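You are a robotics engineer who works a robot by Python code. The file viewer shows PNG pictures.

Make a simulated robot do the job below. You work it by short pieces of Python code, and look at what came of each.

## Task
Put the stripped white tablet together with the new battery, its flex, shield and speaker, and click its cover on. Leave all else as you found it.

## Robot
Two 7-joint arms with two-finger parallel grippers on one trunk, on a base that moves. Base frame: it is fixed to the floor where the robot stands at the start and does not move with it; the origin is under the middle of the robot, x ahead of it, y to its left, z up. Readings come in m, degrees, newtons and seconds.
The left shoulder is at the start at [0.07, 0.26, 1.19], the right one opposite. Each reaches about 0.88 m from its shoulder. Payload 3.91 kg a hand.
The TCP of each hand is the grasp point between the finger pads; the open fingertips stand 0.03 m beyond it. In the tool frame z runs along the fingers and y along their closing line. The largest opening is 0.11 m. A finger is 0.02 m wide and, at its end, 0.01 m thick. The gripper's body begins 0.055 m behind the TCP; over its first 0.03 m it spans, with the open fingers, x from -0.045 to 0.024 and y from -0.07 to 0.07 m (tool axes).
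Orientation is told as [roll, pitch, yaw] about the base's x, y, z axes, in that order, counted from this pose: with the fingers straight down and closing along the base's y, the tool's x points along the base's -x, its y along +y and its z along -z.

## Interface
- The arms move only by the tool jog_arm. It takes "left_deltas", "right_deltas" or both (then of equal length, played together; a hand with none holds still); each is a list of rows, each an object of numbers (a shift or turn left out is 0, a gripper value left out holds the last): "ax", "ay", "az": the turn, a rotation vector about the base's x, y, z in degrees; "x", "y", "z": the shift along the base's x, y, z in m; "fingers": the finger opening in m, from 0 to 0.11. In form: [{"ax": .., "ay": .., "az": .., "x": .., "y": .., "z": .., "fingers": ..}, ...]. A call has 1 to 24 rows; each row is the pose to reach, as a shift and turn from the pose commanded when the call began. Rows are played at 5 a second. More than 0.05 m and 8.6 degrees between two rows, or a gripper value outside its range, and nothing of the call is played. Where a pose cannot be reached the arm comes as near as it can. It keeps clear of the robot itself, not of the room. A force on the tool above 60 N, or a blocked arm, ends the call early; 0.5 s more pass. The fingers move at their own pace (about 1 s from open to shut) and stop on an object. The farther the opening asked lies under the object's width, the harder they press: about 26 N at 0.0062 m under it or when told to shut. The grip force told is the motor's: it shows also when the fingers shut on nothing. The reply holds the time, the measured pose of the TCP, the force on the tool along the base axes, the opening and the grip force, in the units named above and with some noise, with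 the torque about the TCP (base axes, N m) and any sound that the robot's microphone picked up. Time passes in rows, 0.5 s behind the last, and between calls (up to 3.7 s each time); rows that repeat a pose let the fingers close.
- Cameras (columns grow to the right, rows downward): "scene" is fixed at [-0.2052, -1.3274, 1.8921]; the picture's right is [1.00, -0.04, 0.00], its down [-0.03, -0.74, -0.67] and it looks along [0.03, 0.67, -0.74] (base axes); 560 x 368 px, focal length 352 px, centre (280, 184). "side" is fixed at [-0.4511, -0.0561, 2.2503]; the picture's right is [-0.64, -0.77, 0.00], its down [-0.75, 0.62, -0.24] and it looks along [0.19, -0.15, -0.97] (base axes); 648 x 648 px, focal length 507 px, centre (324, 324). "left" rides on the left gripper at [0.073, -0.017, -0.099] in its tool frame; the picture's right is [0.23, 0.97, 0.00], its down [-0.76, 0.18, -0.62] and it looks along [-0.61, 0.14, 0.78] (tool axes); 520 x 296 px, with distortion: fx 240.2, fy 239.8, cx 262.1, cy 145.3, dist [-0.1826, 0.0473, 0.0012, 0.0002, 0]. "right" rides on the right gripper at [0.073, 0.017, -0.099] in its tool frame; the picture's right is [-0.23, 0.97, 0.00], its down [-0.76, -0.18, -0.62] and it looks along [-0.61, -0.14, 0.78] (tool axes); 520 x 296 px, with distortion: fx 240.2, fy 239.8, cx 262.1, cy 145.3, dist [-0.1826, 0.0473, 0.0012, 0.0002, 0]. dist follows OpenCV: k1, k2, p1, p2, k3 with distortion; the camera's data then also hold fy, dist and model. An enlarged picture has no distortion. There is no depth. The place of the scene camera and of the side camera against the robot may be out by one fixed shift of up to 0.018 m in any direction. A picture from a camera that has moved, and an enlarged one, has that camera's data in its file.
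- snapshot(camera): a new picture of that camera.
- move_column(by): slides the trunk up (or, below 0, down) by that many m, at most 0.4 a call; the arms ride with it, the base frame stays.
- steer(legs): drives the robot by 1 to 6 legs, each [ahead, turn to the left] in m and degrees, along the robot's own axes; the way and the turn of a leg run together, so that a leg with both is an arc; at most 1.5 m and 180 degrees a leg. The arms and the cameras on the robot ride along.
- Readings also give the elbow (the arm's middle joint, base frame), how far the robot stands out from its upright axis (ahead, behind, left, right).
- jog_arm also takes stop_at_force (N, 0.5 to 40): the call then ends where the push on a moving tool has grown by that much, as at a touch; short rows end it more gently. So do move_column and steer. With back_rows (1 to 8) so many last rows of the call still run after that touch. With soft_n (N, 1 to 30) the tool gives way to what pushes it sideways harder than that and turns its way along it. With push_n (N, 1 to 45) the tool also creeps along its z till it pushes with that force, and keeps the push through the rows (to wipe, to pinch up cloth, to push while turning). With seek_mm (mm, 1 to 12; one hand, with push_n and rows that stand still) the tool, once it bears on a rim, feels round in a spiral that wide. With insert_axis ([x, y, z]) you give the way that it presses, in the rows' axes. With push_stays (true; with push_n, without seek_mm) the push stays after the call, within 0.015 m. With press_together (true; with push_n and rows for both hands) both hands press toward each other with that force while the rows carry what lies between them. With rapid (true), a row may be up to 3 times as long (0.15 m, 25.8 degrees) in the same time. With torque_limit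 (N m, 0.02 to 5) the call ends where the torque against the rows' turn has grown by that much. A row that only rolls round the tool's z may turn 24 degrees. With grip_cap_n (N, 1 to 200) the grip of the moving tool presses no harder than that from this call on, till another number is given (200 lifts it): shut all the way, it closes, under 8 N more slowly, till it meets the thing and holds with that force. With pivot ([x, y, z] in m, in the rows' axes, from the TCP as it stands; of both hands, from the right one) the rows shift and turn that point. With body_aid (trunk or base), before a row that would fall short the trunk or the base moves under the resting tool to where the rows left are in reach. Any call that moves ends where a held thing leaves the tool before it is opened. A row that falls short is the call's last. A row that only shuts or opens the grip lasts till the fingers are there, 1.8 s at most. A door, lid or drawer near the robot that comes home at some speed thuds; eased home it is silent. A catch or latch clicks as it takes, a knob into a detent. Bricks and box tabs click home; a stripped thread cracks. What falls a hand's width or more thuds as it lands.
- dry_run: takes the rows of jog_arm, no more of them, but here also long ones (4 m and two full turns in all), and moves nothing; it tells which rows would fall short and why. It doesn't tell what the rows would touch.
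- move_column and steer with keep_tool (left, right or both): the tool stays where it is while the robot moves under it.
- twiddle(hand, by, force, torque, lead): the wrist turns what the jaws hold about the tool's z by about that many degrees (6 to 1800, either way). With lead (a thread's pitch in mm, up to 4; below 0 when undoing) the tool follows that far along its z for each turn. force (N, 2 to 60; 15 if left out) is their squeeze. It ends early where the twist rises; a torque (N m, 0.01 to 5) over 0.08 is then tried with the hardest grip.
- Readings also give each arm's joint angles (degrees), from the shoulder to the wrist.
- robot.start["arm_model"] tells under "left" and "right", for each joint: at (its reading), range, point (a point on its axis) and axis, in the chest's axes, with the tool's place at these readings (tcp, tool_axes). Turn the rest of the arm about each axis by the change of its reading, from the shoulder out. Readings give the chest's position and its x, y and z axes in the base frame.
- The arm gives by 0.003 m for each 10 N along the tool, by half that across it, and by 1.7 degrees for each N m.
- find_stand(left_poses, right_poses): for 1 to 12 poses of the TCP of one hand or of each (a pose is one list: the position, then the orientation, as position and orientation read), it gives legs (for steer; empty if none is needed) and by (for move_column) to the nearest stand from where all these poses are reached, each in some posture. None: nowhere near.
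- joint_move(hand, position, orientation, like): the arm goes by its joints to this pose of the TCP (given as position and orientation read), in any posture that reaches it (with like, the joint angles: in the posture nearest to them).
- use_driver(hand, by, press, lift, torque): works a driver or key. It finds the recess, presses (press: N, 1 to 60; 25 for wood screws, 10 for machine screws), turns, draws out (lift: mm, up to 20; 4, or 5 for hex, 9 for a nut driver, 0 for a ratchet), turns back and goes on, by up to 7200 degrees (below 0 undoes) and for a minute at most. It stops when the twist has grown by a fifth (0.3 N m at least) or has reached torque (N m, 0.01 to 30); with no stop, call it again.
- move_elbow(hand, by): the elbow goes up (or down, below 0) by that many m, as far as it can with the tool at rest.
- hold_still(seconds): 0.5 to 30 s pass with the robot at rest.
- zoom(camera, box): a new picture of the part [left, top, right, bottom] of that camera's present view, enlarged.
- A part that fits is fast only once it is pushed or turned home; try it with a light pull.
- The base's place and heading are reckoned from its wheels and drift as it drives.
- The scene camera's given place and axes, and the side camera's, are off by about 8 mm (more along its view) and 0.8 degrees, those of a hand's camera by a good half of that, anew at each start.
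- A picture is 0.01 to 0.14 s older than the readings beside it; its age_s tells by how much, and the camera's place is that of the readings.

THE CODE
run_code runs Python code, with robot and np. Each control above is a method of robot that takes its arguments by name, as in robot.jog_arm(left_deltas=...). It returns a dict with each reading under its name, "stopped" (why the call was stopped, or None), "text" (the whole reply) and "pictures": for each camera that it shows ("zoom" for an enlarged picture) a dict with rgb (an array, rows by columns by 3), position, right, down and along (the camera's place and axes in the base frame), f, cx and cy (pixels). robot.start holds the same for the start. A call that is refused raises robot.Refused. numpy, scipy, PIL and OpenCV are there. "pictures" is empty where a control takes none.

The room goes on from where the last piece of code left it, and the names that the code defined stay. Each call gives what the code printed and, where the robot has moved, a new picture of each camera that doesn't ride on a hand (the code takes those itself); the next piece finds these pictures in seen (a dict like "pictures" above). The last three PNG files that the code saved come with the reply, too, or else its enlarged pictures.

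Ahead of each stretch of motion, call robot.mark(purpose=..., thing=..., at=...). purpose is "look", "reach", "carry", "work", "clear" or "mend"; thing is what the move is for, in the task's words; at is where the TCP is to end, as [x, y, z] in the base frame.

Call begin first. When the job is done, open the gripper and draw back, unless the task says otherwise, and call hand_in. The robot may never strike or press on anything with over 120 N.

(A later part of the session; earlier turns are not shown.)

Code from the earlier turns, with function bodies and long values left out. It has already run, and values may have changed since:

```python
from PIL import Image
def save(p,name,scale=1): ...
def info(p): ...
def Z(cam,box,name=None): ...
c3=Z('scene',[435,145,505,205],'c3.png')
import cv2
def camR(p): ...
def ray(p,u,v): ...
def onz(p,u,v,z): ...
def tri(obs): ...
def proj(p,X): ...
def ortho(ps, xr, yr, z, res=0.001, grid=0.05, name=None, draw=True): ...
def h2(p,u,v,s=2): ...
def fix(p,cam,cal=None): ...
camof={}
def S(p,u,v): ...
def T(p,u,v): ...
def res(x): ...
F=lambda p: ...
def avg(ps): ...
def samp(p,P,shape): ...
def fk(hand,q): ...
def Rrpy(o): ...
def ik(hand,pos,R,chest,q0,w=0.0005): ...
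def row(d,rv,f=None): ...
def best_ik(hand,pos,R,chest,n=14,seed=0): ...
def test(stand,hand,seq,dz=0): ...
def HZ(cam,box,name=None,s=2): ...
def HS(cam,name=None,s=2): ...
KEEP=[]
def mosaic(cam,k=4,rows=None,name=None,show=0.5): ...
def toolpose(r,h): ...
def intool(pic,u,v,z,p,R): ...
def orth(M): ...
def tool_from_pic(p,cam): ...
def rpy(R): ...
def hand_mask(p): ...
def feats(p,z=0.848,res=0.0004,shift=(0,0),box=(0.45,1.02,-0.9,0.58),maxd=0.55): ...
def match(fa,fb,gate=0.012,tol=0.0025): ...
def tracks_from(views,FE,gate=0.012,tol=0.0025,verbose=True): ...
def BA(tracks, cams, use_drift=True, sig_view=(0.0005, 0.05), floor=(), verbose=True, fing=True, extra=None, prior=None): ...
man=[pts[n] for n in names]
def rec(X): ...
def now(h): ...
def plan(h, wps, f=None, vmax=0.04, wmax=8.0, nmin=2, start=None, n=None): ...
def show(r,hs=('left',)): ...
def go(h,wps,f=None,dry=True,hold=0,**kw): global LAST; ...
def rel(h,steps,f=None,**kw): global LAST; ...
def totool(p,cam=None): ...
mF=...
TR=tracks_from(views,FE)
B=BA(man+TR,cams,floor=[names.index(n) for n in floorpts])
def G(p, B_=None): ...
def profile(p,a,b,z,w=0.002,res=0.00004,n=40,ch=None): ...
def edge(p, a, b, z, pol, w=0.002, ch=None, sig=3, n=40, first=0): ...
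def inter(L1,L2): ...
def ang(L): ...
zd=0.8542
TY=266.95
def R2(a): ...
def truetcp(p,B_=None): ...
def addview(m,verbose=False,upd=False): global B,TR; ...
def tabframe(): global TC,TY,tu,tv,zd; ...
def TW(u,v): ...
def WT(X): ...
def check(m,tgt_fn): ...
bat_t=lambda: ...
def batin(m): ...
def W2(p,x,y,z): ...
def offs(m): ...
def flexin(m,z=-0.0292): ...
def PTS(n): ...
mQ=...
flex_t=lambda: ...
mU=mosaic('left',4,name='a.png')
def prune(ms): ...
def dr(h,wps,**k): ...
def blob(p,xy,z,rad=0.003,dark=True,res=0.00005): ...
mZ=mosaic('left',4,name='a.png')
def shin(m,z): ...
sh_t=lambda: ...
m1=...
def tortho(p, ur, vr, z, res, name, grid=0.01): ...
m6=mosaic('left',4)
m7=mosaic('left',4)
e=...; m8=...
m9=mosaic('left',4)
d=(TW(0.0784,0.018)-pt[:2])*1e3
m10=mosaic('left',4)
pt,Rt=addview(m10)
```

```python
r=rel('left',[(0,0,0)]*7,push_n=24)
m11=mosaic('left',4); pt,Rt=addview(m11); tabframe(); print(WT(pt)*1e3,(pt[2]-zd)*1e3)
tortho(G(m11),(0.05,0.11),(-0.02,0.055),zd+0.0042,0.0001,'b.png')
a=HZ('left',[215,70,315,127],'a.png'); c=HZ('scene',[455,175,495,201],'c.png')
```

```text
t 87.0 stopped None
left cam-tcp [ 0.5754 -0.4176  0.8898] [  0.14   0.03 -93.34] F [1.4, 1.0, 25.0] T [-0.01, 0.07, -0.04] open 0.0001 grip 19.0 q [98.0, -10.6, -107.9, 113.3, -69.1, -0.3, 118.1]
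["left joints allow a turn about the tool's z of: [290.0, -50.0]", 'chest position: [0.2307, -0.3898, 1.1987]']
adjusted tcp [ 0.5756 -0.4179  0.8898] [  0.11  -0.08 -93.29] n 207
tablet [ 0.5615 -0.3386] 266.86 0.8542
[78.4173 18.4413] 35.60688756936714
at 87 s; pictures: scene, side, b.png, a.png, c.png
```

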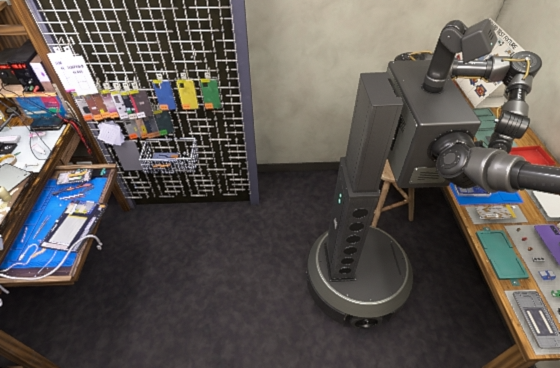

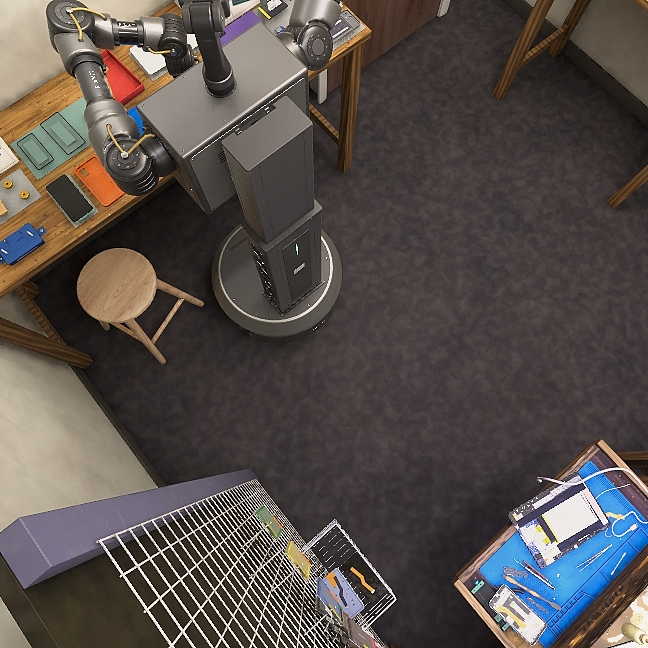

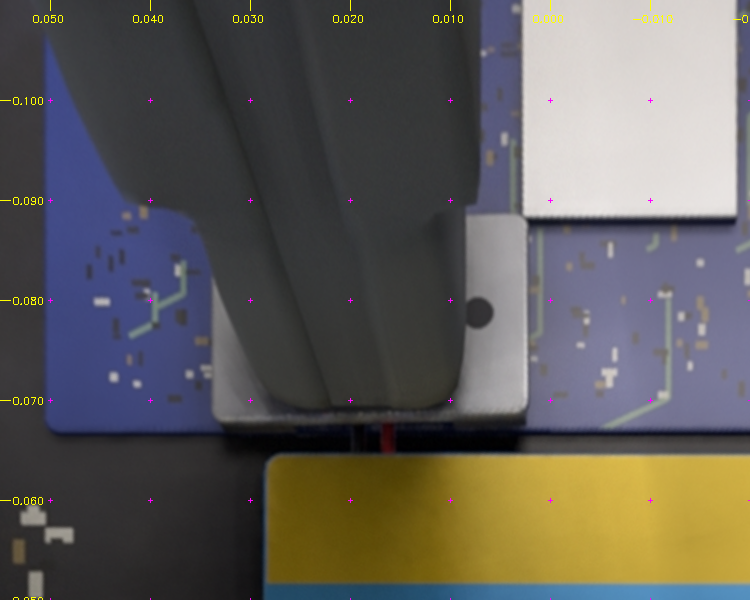

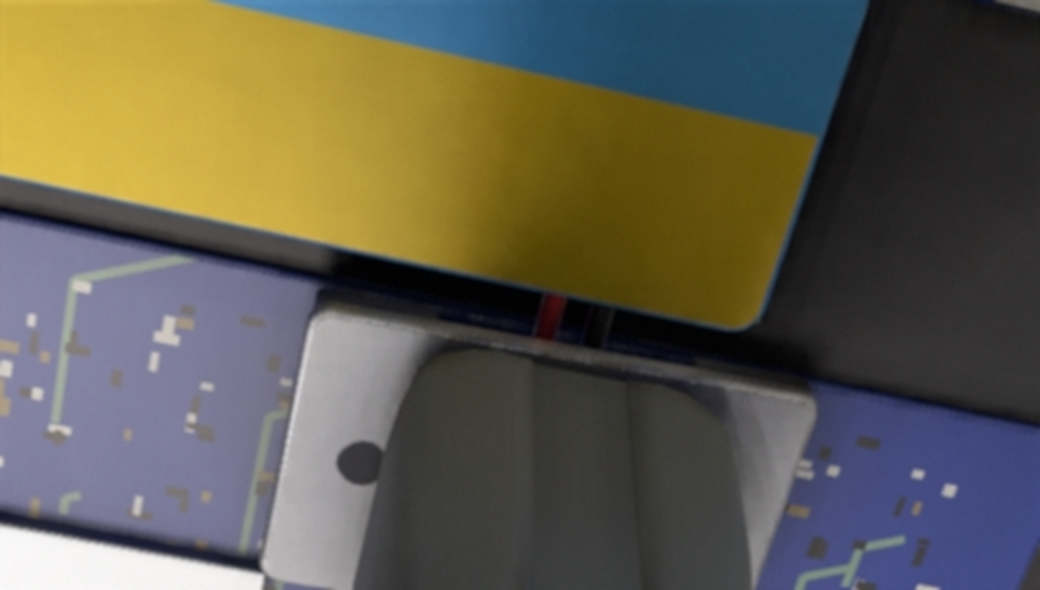

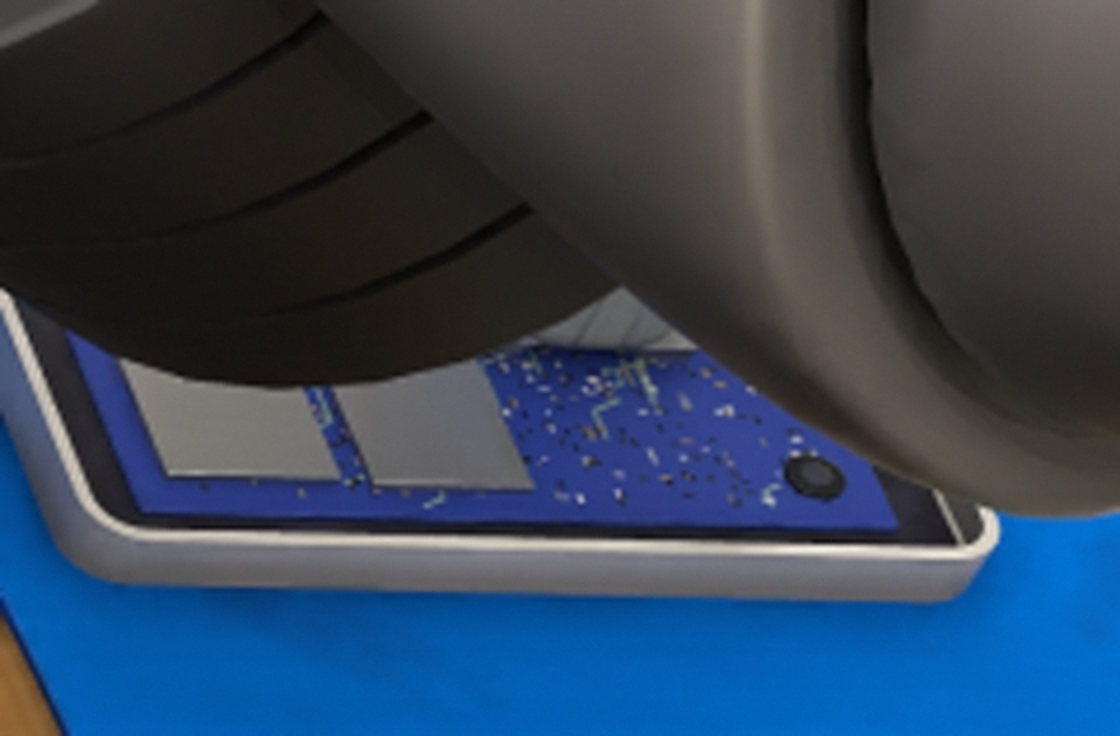

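```python
def hole(m,uv0=(0.0789,0.0071)):
    g=G(m); b=blob(g,TW(*uv0),zd+0.0042,rad=0.0022); return WT(b)*1e3
def shedge(m):
    g=G(m); L=edge(g,TW(0.071,0.0021),TW(0.086,0.0021),zd+0.0042,1,w=0.0015); return WT(L[0])*1e3,WT(L[1])*1e3,(ang(L)-TY+180)%360-180
print(shedge(m9),shedge(m10),shedge(m11))
r=rel('left',[(0,0,3),(0,0,6),(0,0,6,0,0,-0.7),(0,0,6,0,0,-1.4),(0,0,6,0,0,-1.6)])
m12=mosaic('left',4); pt,Rt=addview(m12); tabframe(); print(WT(pt)*1e3,(pt[2]-zd)*1e3,shedge(m12))
tortho(G(m12),(0.05,0.11),(-0.02,0.055),zd+0.0042,0.0001,'b.png');
```

```text
(array([71.    ,  1.9695]), array([86.    ,  2.1005]), np.float64(0.5002772633050654)) (array([71.    ,  2.1544]), array([86.    ,  2.2836]), np.float64(0.49356996928497665)) (array([71.   ,  2.274]), array([86.   ,  2.396]), np.float64(0.4656227673372655))
t 88.2 stopped None
left cam-tcp [ 0.5747 -0.4162  0.8918] [ -0.06   0.15 -94.75] F [-0.1, -0.2, 6.0] T [-0.02, 0.03, 0.08] open 0.0001 grip 19.4 q [98.2, -10.6, -107.8, 113.5, -69.2, 0.0, 116.7]
["left joints allow a turn about the tool's z of: [290.0, -50.0]", 'chest position: [0.2326, -0.3885, 1.1982]']
adjusted tcp [ 0.5759 -0.4176  0.8904] [ -0.07   0.02 -94.64] n 221
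tablet [ 0.5615 -0.3386] 266.86 0.8542
[78.0803 18.6176] 36.19089303516587 (array([71.    ,  2.5109]), array([86.    ,  2.2691]), np.float64(-0.9233603256165566))
at 88 s; pictures: scene, side, b.png
```

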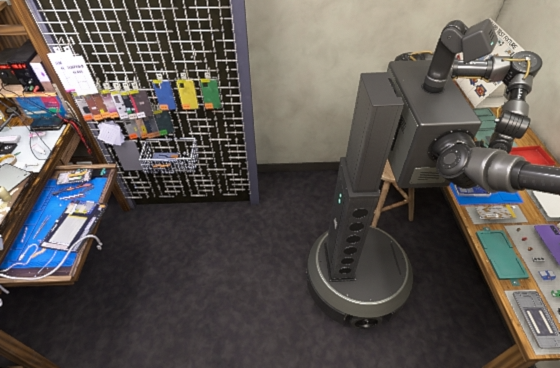

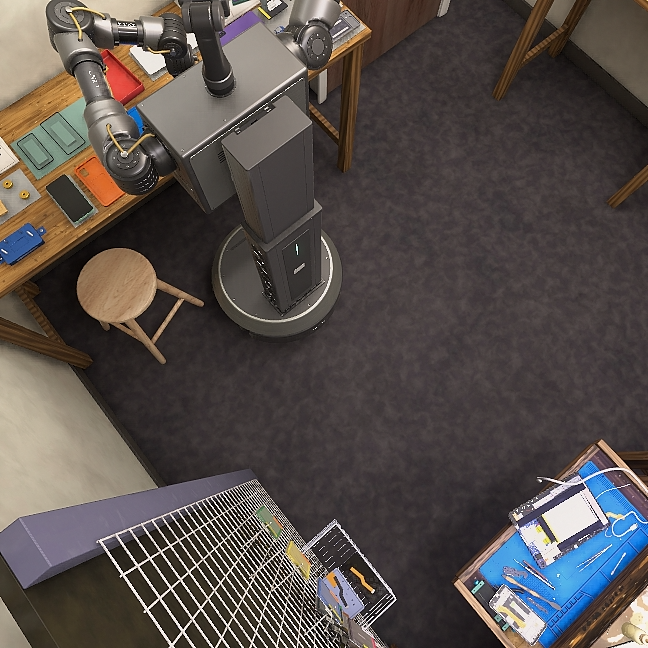

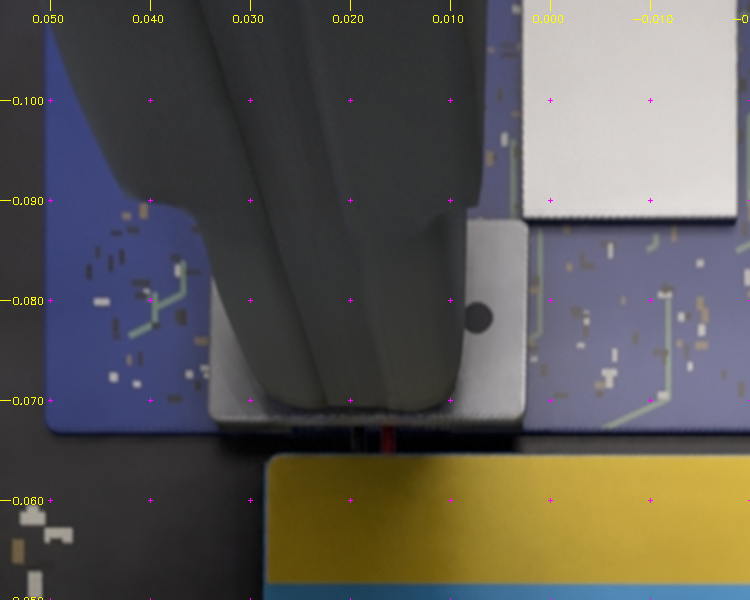

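```python
XR=np.array([rec(x) for x in B['X']]); UV=np.array([WT(x) for x in XR])*1e3; Hh=(XR[:,2]-zd)*1e3
nv=np.array([len(t) for t in man+TR])
def yawspread(t):
    a=np.array([np.arctan2(o[0]['along'][1],o[0]['along'][0]) for o in t]); return np.degrees(np.abs(np.angle(np.exp(1j*(a[:,None]-a[None])))).max())
sp=np.array([yawspread(t) for t in man+TR])
def zone(n,u0,u1,v0,v1):
    m=(UV[:,0]>u0)&(UV[:,0]<u1)&(UV[:,1]>v0)&(UV[:,1]<v1)&(sp>50); print(n,m.sum(),np.round(np.percentile(Hh[m],[15,50,85]),2) if m.any() else '')
zone('debris far',-70,65,46,58); zone('debris near',-70,65,-58,-46); zone('board',70,115,5,50); zone('board near',70,80,-50,0); zone('battery',-60,25,-25,25); zone('ribbon',28,41,-33,33)
# flex ribbon and connector heights: same edge seen from two sides
def height(pa,pb,a,b,pol,ch=None,z0=0.0035,w=0.0015):
    out=[]
    for z in (z0-0.001,z0+0.001):
        e=[edge(G(p),TW(*a),TW(*b),zd+z,pol,w=w,ch=ch) for p in (pa,pb)]; mid=[(x[0]+x[1])/2 for x in e]; t=TW(*b)-TW(*a); n=np.array([-t[1],t[0]])/np.linalg.norm(t); out.append((mid[0]-mid[1])@n)
    return round((z0-0.001+0.002*out[0]/(out[0]-out[1]))*1e3,2),np.round(np.array(out)*1e3,2)
print('ribbon head edge',height(mU,m1,(0.0411,-0.025),(0.0411,0.025),1,ch=(1,0,-1)))
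print('battery band',height(mU,m1,(0.052,-0.025),(0.052,0.025),-1,ch=(1,0,-1),z0=0.0028))
# contrast picture of the foot end
im=tortho(G(mF),(-0.092,-0.05),(-0.065,0.065),zd,0.00012,None); im2=tortho(G(mQ),(-0.092,-0.05),(-0.065,0.065),zd,0.00012,None)
Image.fromarray(np.clip((np.vstack([im,im2]).astype(float)-20)*3.5,0,255).astype(np.uint8)).save('a.png')
```

```text
debris far 99 [-0.13 -0.01  0.13]
debris near 43 [-0.12  0.04  0.25]
board 132 [1.01 1.09 1.24]
board near 33 [0.96 1.21 1.45]
battery 9 [2.72 2.91 2.97]
ribbon 1 [-1.65 -1.65 -1.65]
ribbon head edge (np.float64(3.95), array([ 0.14, -0.05]))
battery band (np.float64(2.93), array([ 0.11, -0.08]))
at 88 s; pictures: a.png
```

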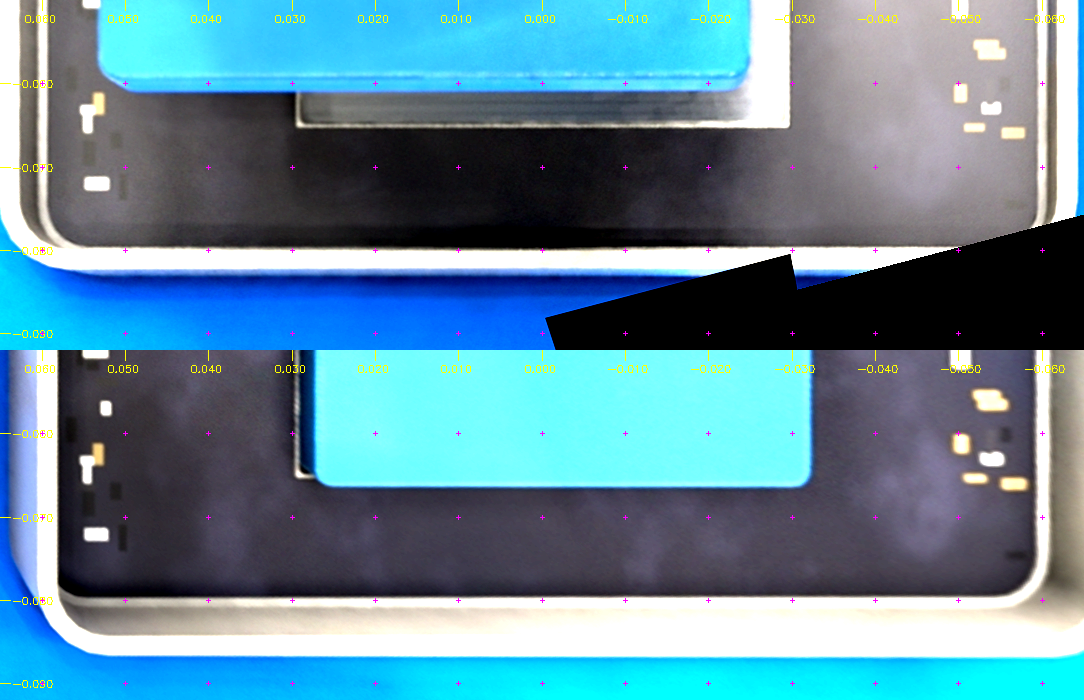

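```python
prune([m10,m11,m12])
robot.mark(purpose='clear',thing='shield',at=[0.60,-0.385,0.92])
r=rel('left',[(0,0,4),(0,0,10)])
r=go('left',[((0.60,-0.385,0.922),(0,0,258))],f=0.056,vmax=0.02)
m13=mosaic('left',4,name='a.png'); pt,Rt=addview(m13); tabframe()
tortho(G(m13),(0.05,0.11),(-0.02,0.055),zd+0.0042,0.0001,'b.png')
c=HZ('scene',[455,175,495,201],'c.png'); c13=c
```

```text
t 88.9 stopped None
left cam-tcp [ 0.5753 -0.4156  0.8982] [ -0.06   0.36 -94.88] F [0.0, 0.7, -0.3] T [0.01, -0.02, 0.02] open 0.0001 grip 19.2 q [99.0, -10.3, -107.1, 114.1, -69.7, 0.9, 117.1]
["left joints allow a turn about the tool's z of: [290.0, -50.0]", 'chest position: [0.2326, -0.3884, 1.1982]']
t 90.1 stopped None
left cam-tcp [ 0.5965 -0.3854  0.9217] [  -0.     -0.08 -102.06] F [-0.2, 0.3, 0.5] T [0.04, -0.01, 0.0] open 0.0556 grip 0.0 q [101.9, -4.2, -106.2, 116.6, -69.4, 3.1, 106.4]
["left joints allow a turn about the tool's z of: [280.0, -60.0]", 'chest position: [0.2329, -0.3882, 1.1982]']
adjusted tcp [ 0.5988 -0.3866  0.9201] [   0.02   -0.13 -101.96] n 314
tablet [ 0.5616 -0.3386] 266.86 0.8541
at 90 s; pictures: scene, side, a.png, b.png, c.png
```

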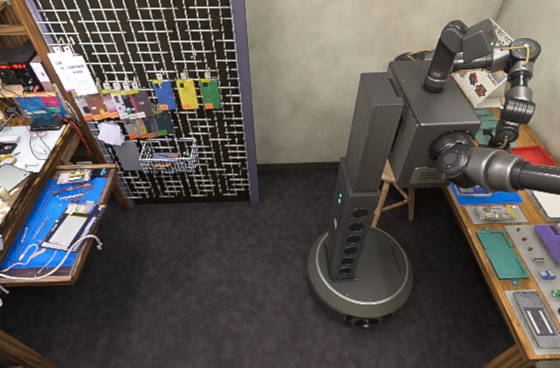

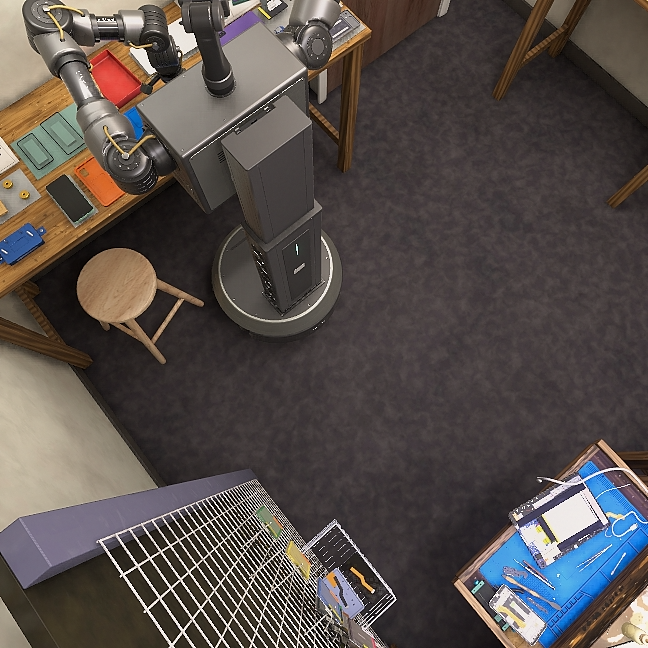

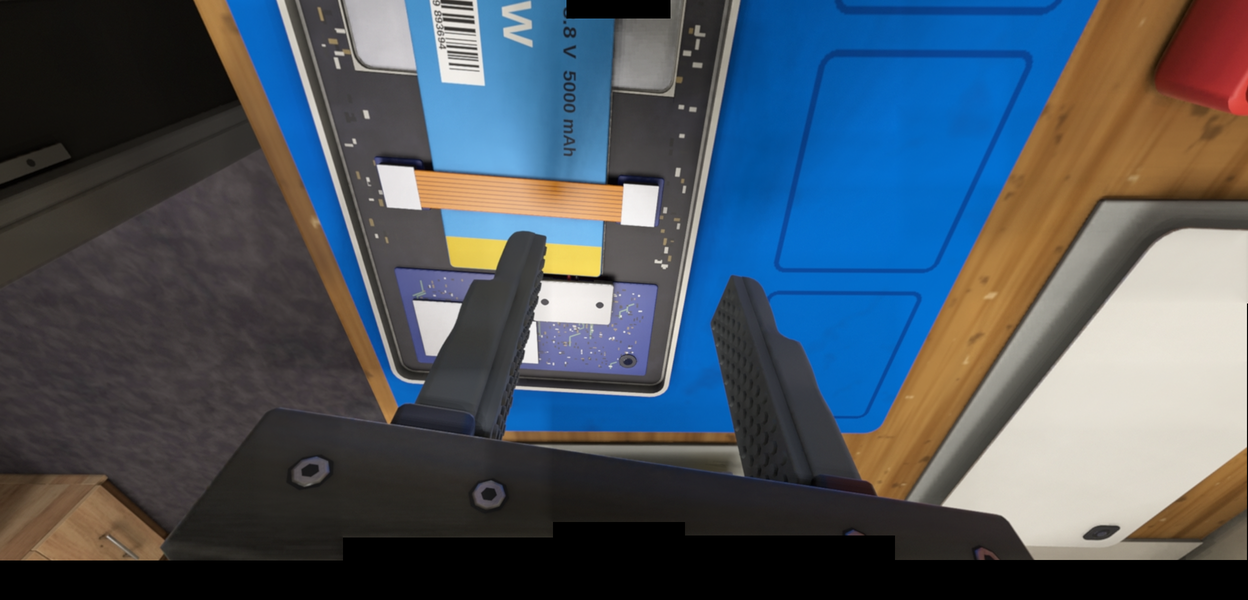

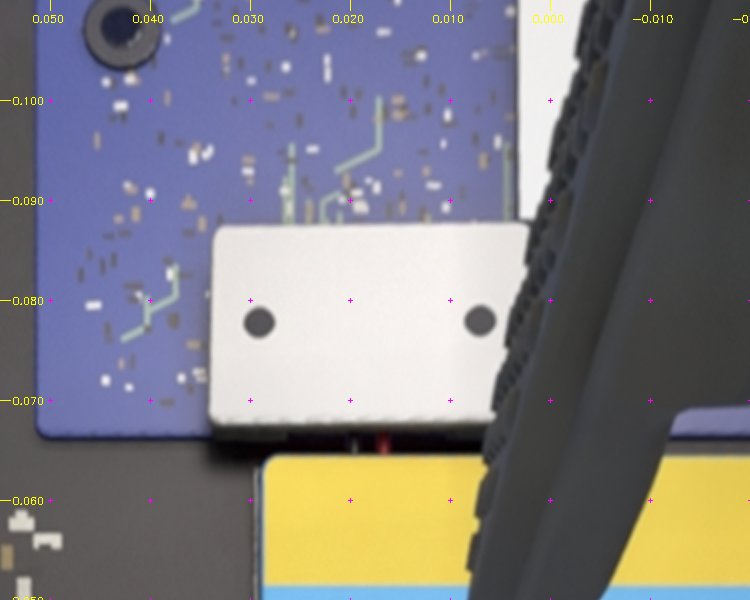

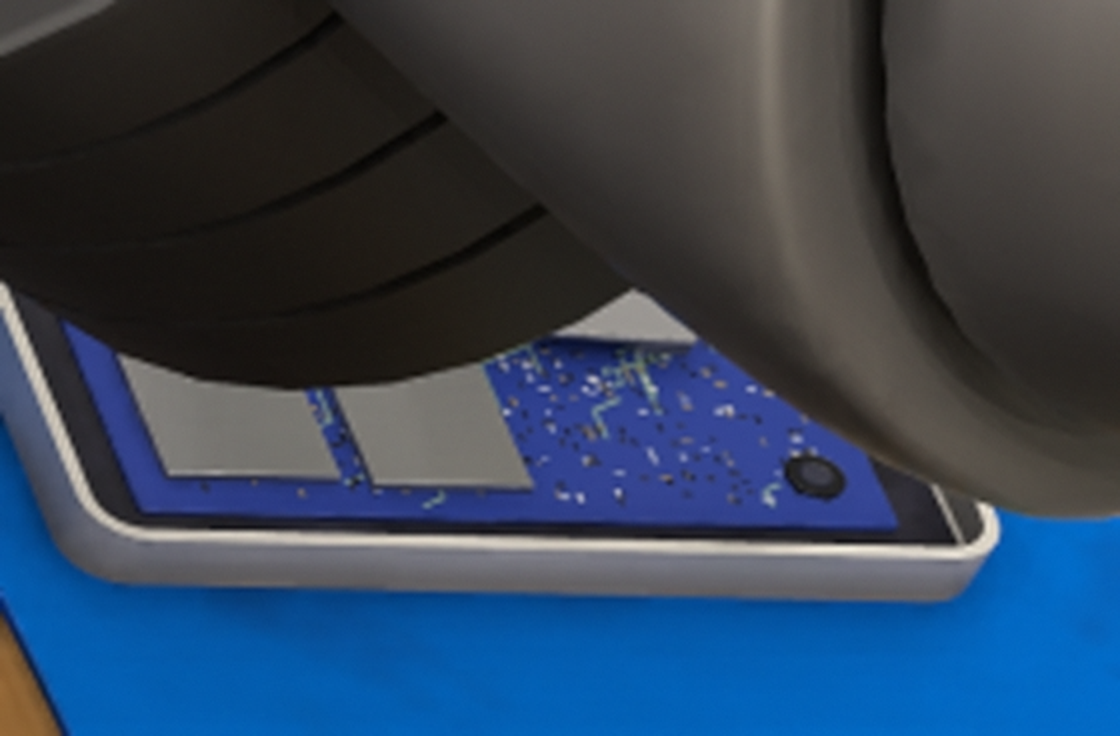

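```python
sc=avg([Z('scene',[465,178,495,198]) for i in range(6)]); camof[id(sc)]='scene'; KEEP.append(sc)
A=[tortho(G(sc),(0.075,0.115),(-0.005,0.05),zd+z,0.0001,None) for z in (0.0011,0.0042)]
Bq=[tortho(G(m13),(0.075,0.115),(-0.005,0.05),zd+z,0.0001,None) for z in (0.0011,0.0042)]
Image.fromarray(np.vstack([np.hstack(A),np.hstack(Bq)])).save('a.png')
print('shield',height(sc,m13,(0.0876,0.016),(0.0876,0.031),1,ch=(1,0.3,-0.5),z0=0.0045,w=0.003),height(sc,m13,(0.0876,0.016),(0.0876,0.031),-1,ch=(1,0.3,-0.5),z0=0.0045,w=0.003))
print('chip',height(sc,m13,(0.1135,-0.003),(0.1135,0.002),-1,ch=(1,0.3,-0.5),z0=0.0025,w=0.003))
ga=tortho(G(sc),(0.092,0.115),(0.008,0.04),zd+0.0011,0.0001,None,grid=1).astype(np.float32)[...,0]; gb=tortho(G(m13),(0.092,0.115),(0.008,0.04),zd+0.0011,0.0001,None,grid=1).astype(np.float32)[...,0]
print(cv2.phaseCorrelate(cv2.GaussianBlur(ga,(0,0),3),cv2.GaussianBlur(gb,(0,0),5)))
```

```text
Traceback (most recent call last):
  File "code76", line 3, in <module>
    A=[tortho(G(sc),(0.075,0.115),(-0.005,0.05),zd+z,0.0001,None) for z in (0.0011,0.0042)]
              ~^^^^
  File "code36", line 11, in G
    R,P=(B_ or B)['pose'][(camof[id(p)],)+tuple(np.round(p['position'],5))]
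        ~~~~~~~~~~~~~~~~~^^^^^^^^^^^^^^^^^^^^^^^^^^^^^^^^^^^^^^^^^^^^^^^^^^
KeyError: ('scene', np.float64(-0.2051), np.float64(-1.3273), np.float64(1.8921))
at 90 s; pictures: 1061_zoom.png, 1062_zoom.png, 1063_zoom.png
```

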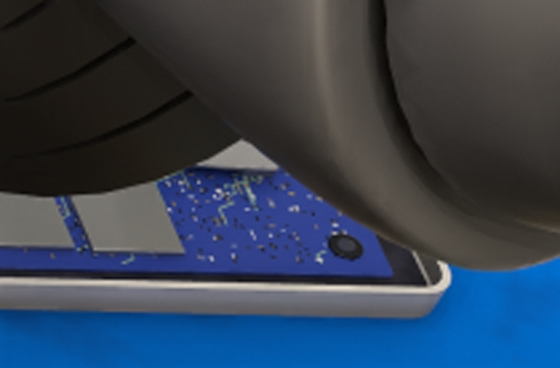

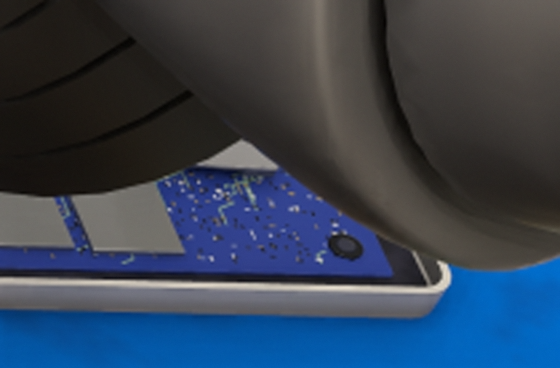

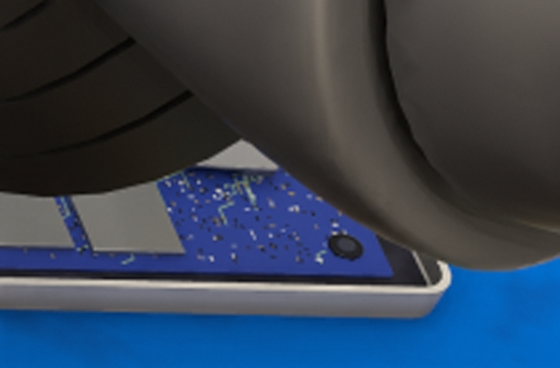

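```python
for k in ('position','right','down','along'): sc[k]=c3[k]
A=[tortho(G(sc),(0.075,0.115),(-0.005,0.05),zd+z,0.0001,None) for z in (0.0011,0.0042)]
Bq=[tortho(G(m13),(0.075,0.115),(-0.005,0.05),zd+z,0.0001,None) for z in (0.0011,0.0042)]
Image.fromarray(np.vstack([np.hstack(A),np.hstack(Bq)])).save('a.png')
print('shield',height(sc,m13,(0.0876,0.016),(0.0876,0.031),1,ch=(1,0.3,-0.5),z0=0.0045,w=0.003))
```

```text
shield (np.float64(4.65), array([ 1.97, -1.45]))
at 90 s; pictures: a.png
```

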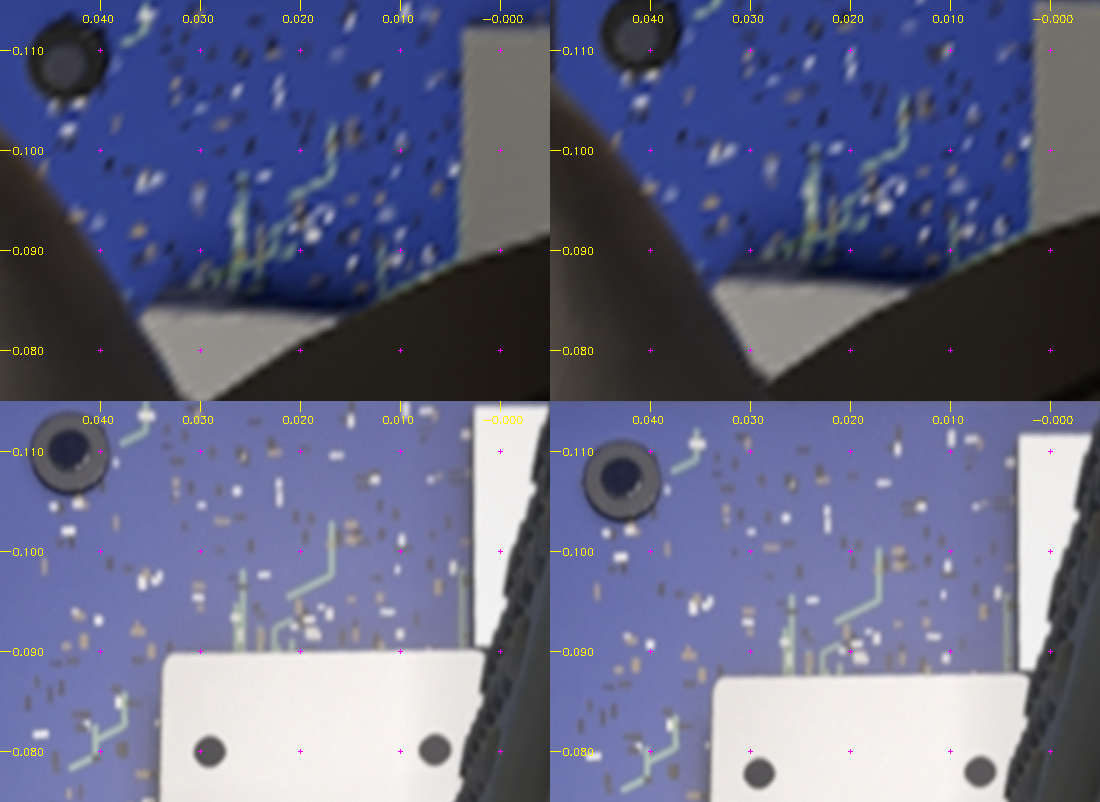

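```python
robot.mark(purpose='mend',thing='shield',at=[0.5757,-0.4172,0.891])
tg=TW(0.0776,0.018); off=offs(m13)*0.5
r=go('left',[(np.r_[tg+(0.004,0.006),0.905]+off,(0,0,265.5)),(np.r_[tg,0.8945]+off,(0,0,266.7))],f=0.0,vmax=0.012)
r=rel('left',[(0,0,-z) for z in (1.2,2.2,3.2,4.2,5.2,6.2)],stop_at_force=3)
m14=mosaic('left',4); pt,Rt=addview(m14); tabframe(); print(WT(pt)*1e3,(pt[2]-zd)*1e3,shedge(m14))
tortho(G(m14),(0.05,0.11),(-0.02,0.055),zd+0.0042,0.0001,'b.png');
```

```text
t 91.5 stopped None
left cam-tcp [ 0.5766 -0.4184  0.8963] [ -0.17   0.22 -93.09] F [-0.3, 0.2, -0.8] T [0.0, 0.0, -0.04] open 0.0 grip 19.0 q [98.3, -10.4, -106.8, 113.2, -70.1, 0.6, 118.1]
["left joints allow a turn about the tool's z of: [290.0, -50.0]", 'chest position: [0.2328, -0.3885, 1.1982]']
t 93.3 stopped stopped in row 6 (left hand): the force on the tool changed by as much as was asked; the commanded pose now lies on the row's line, as far along as the tool got
left cam-tcp [ 0.5774 -0.4171  0.8919] [ -0.1    0.21 -93.06] F [0.0, 0.0, 0.8] T [0.0, 0.0, -0.02] open 0.0 grip 19.0 q [97.7, -10.4, -107.2, 112.9, -70.0, 0.1, 117.7]
["left joints allow a turn about the tool's z of: [290.0, -50.0]", 'chest position: [0.2327, -0.3884, 1.1982]', "stopped in row 6 (left hand): the force on the tool changed by as much as was asked; the commanded pose now lies on the row's line, as far along as the tool got"]
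adjusted tcp [ 0.5782 -0.4184  0.8905] [ -0.14   0.16 -93.08] n 175
tablet [ 0.5616 -0.3386] 266.86 0.8541
[78.7869 20.9794] 36.44439500596697 (array([71.    ,  2.4088]), array([86.    ,  2.1392]), np.float64(-1.0295362625171265))
at 93 s; pictures: scene, side, b.png
```

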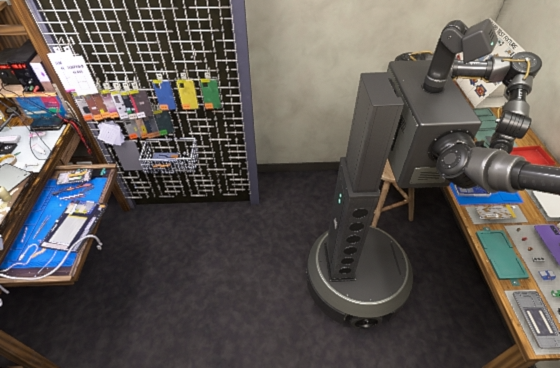

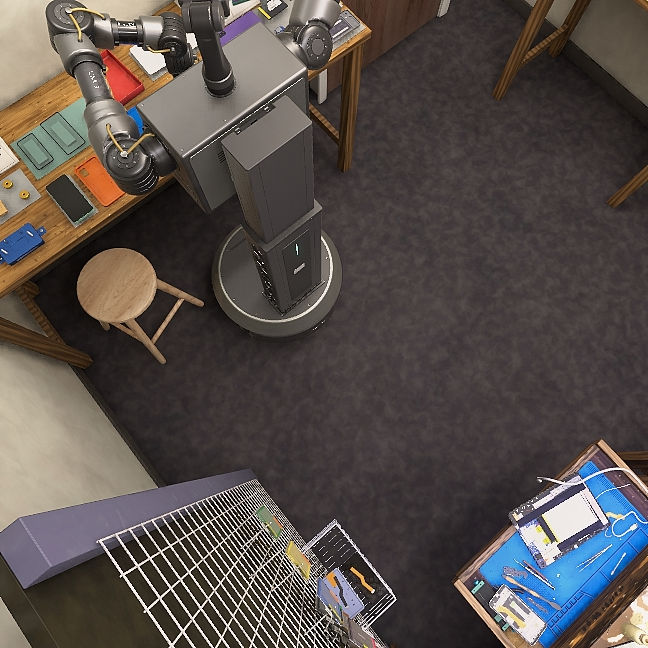

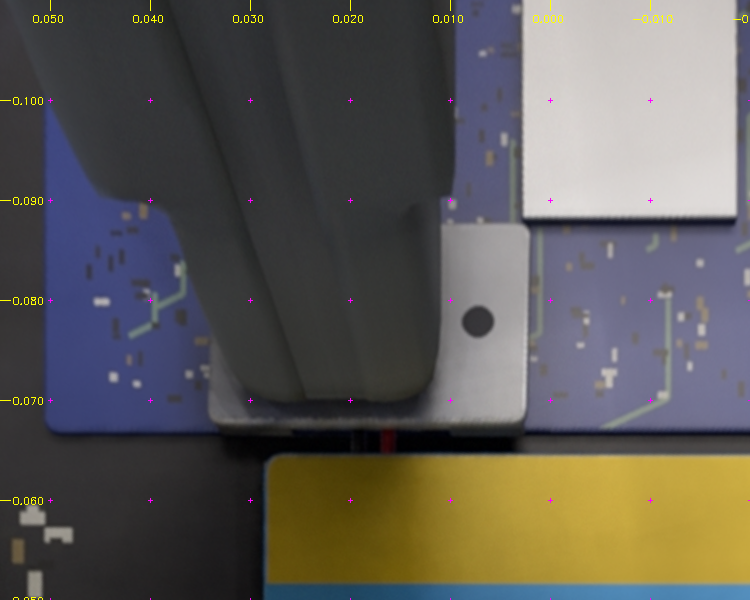

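```python
r=rel('left',[(0,0,0),(0,0,0),(0.6,-0.1,0),(1.2,-0.2,0),(1.8,-0.3,0),(2.3,-0.4,0),(2.3,-0.4,0)],push_n=6)
m15=mosaic('left',4); prune([m14]); pt,Rt=addview(m15); tabframe(); print(WT(pt)*1e3,(pt[2]-zd)*1e3)
tortho(G(m15),(0.05,0.11),(-0.02,0.055),zd+0.0042,0.0001,'b.png');
```

```text
t 94.9 stopped None
left cam-tcp [ 0.5806 -0.4185  0.89  ] [ -0.17   0.06 -93.17] F [-0.2, -1.0, 4.1] T [0.0, -0.01, -0.02] open 0.0 grip 18.4 q [97.5, -10.4, -107.3, 112.2, -69.9, 0.2, 117.1]
["left joints allow a turn about the tool's z of: [290.0, -50.0]", 'chest position: [0.2324, -0.3885, 1.1982]', 'heard: snap']
adjusted tcp [ 0.5804 -0.4194  0.8896] [ -0.18   0.06 -93.09] n 191
tablet [ 0.5616 -0.3386] 266.87 0.854
[79.6657 23.1532] 35.63682080357478
at 95 s; pictures: scene, side, b.png
```

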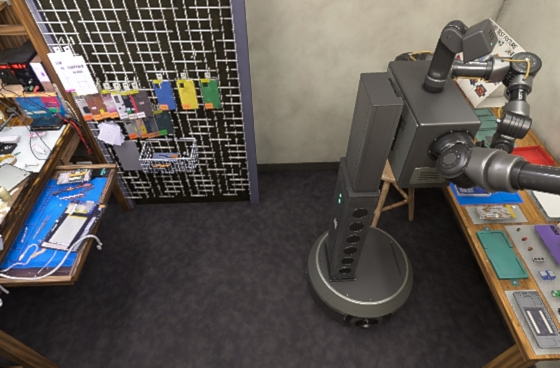

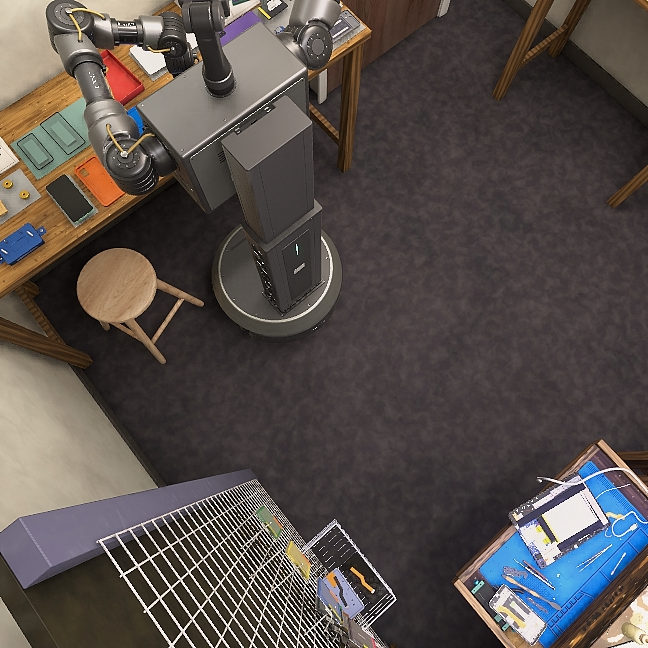

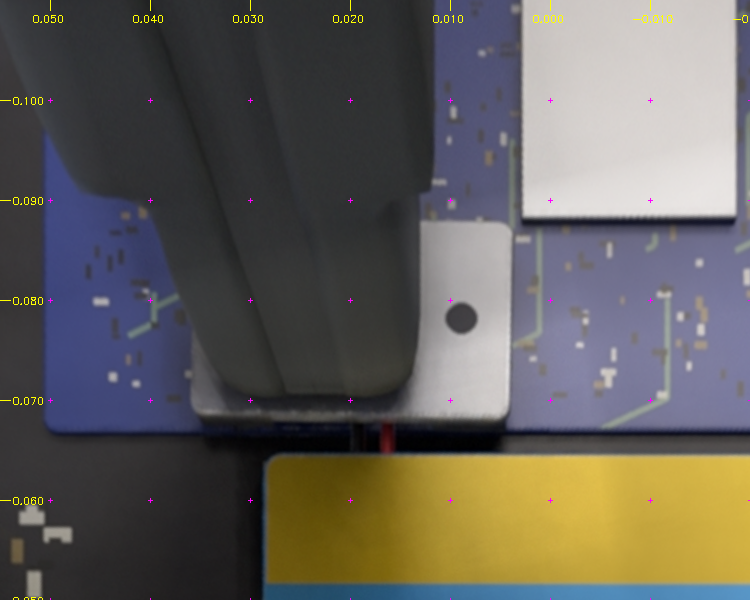

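```python
robot.mark(purpose='reach',thing='speaker',at=[0.519,0.447,0.912])
r=go('left',[((0.585,-0.41,0.918),(0,0,265)),((0.65,-0.2,0.942),(0,0,248)),((0.65,0.08,0.94),(0,0,228)),((0.612,0.31,0.938),(0,0,212)),((0.519,0.447,0.912),(0,0,205.3))],f=0.054,vmax=0.045)
if r:
    prune([m15,mZ])
    m16=mosaic('left',4,name='a.png'); pt,Rt=addview(m16)
    ortho([G(m16)],(0.47,0.60),(0.40,0.58),0.852,0.00018,0.02,'b.png');
```

```text
t 100.2 stopped None
left cam-tcp [0.519  0.4454 0.9104] [   0.06   -0.24 -154.82] F [0.2, 0.4, -1.3] T [-0.01, -0.01, 0.0] open 0.0538 grip 0.1 q [108.0, 77.1, -134.0, 36.9, -76.9, 23.4, -105.1]
["left joints allow a turn about the tool's z of: [70.0, -280.0]", 'chest position: [0.233, -0.3879, 1.1964]', 'heard: pop, pop']
adjusted tcp [0.5186 0.4453 0.9099] [   0.04   -0.29 -154.91] n 59
at 100 s; pictures: scene, side, a.png, b.png
```

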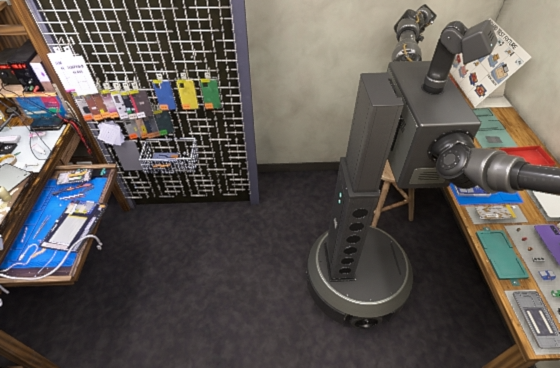

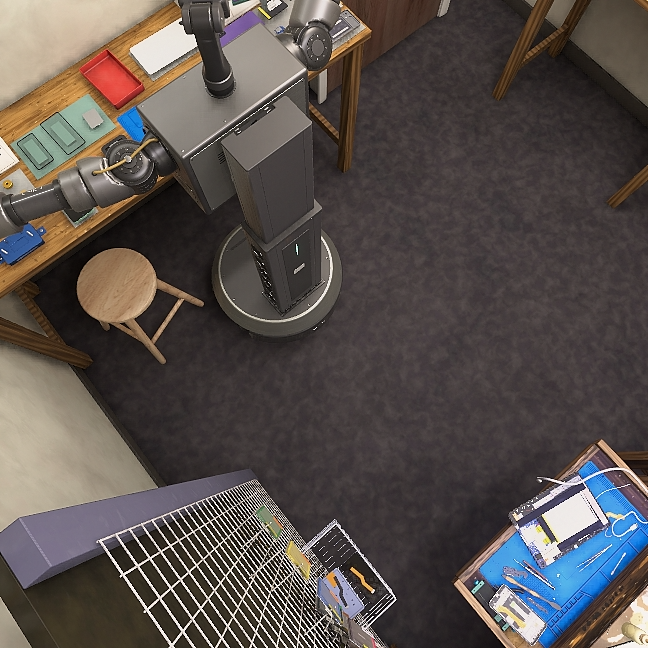

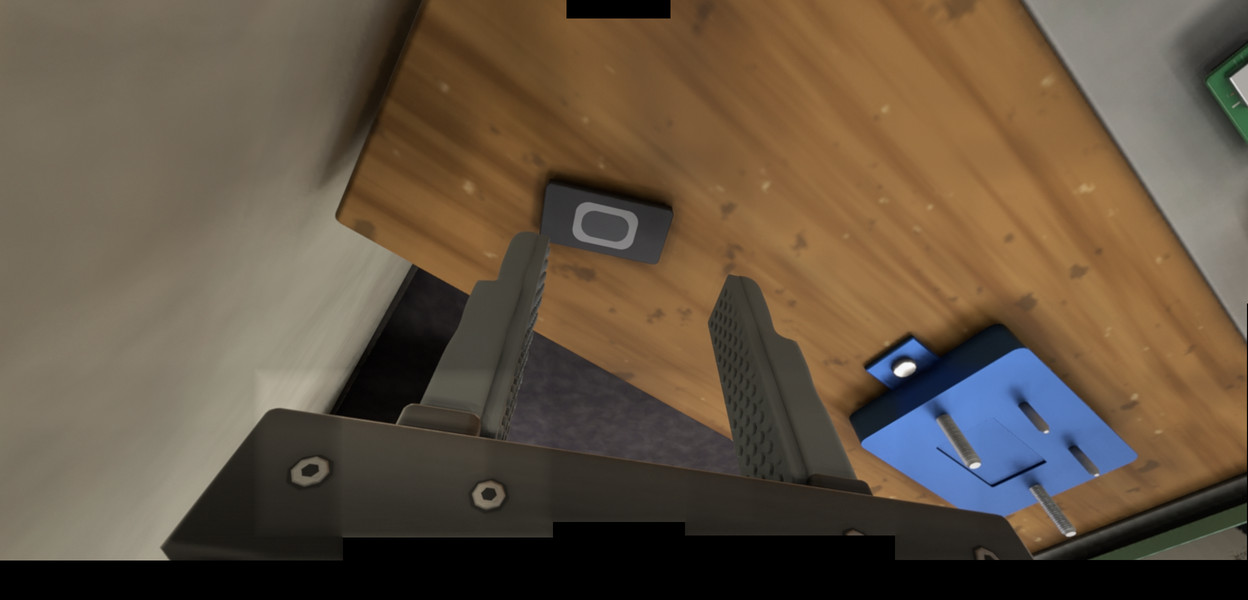

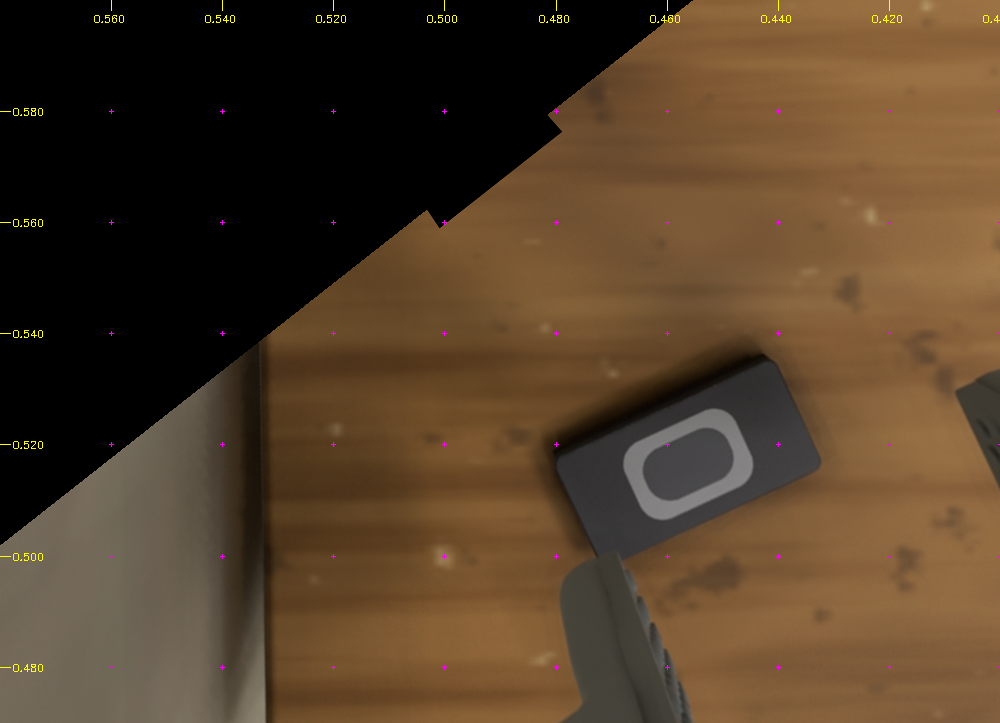

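```python
c=HZ('scene',[445,165,505,205],'a.png'); c14=c
c=HZ('scene',[465,178,495,198],'b.png'); c15=c
rr=HS('right','c.png')
```

```text
at 100 s; pictures: a.png, b.png, c.png
```

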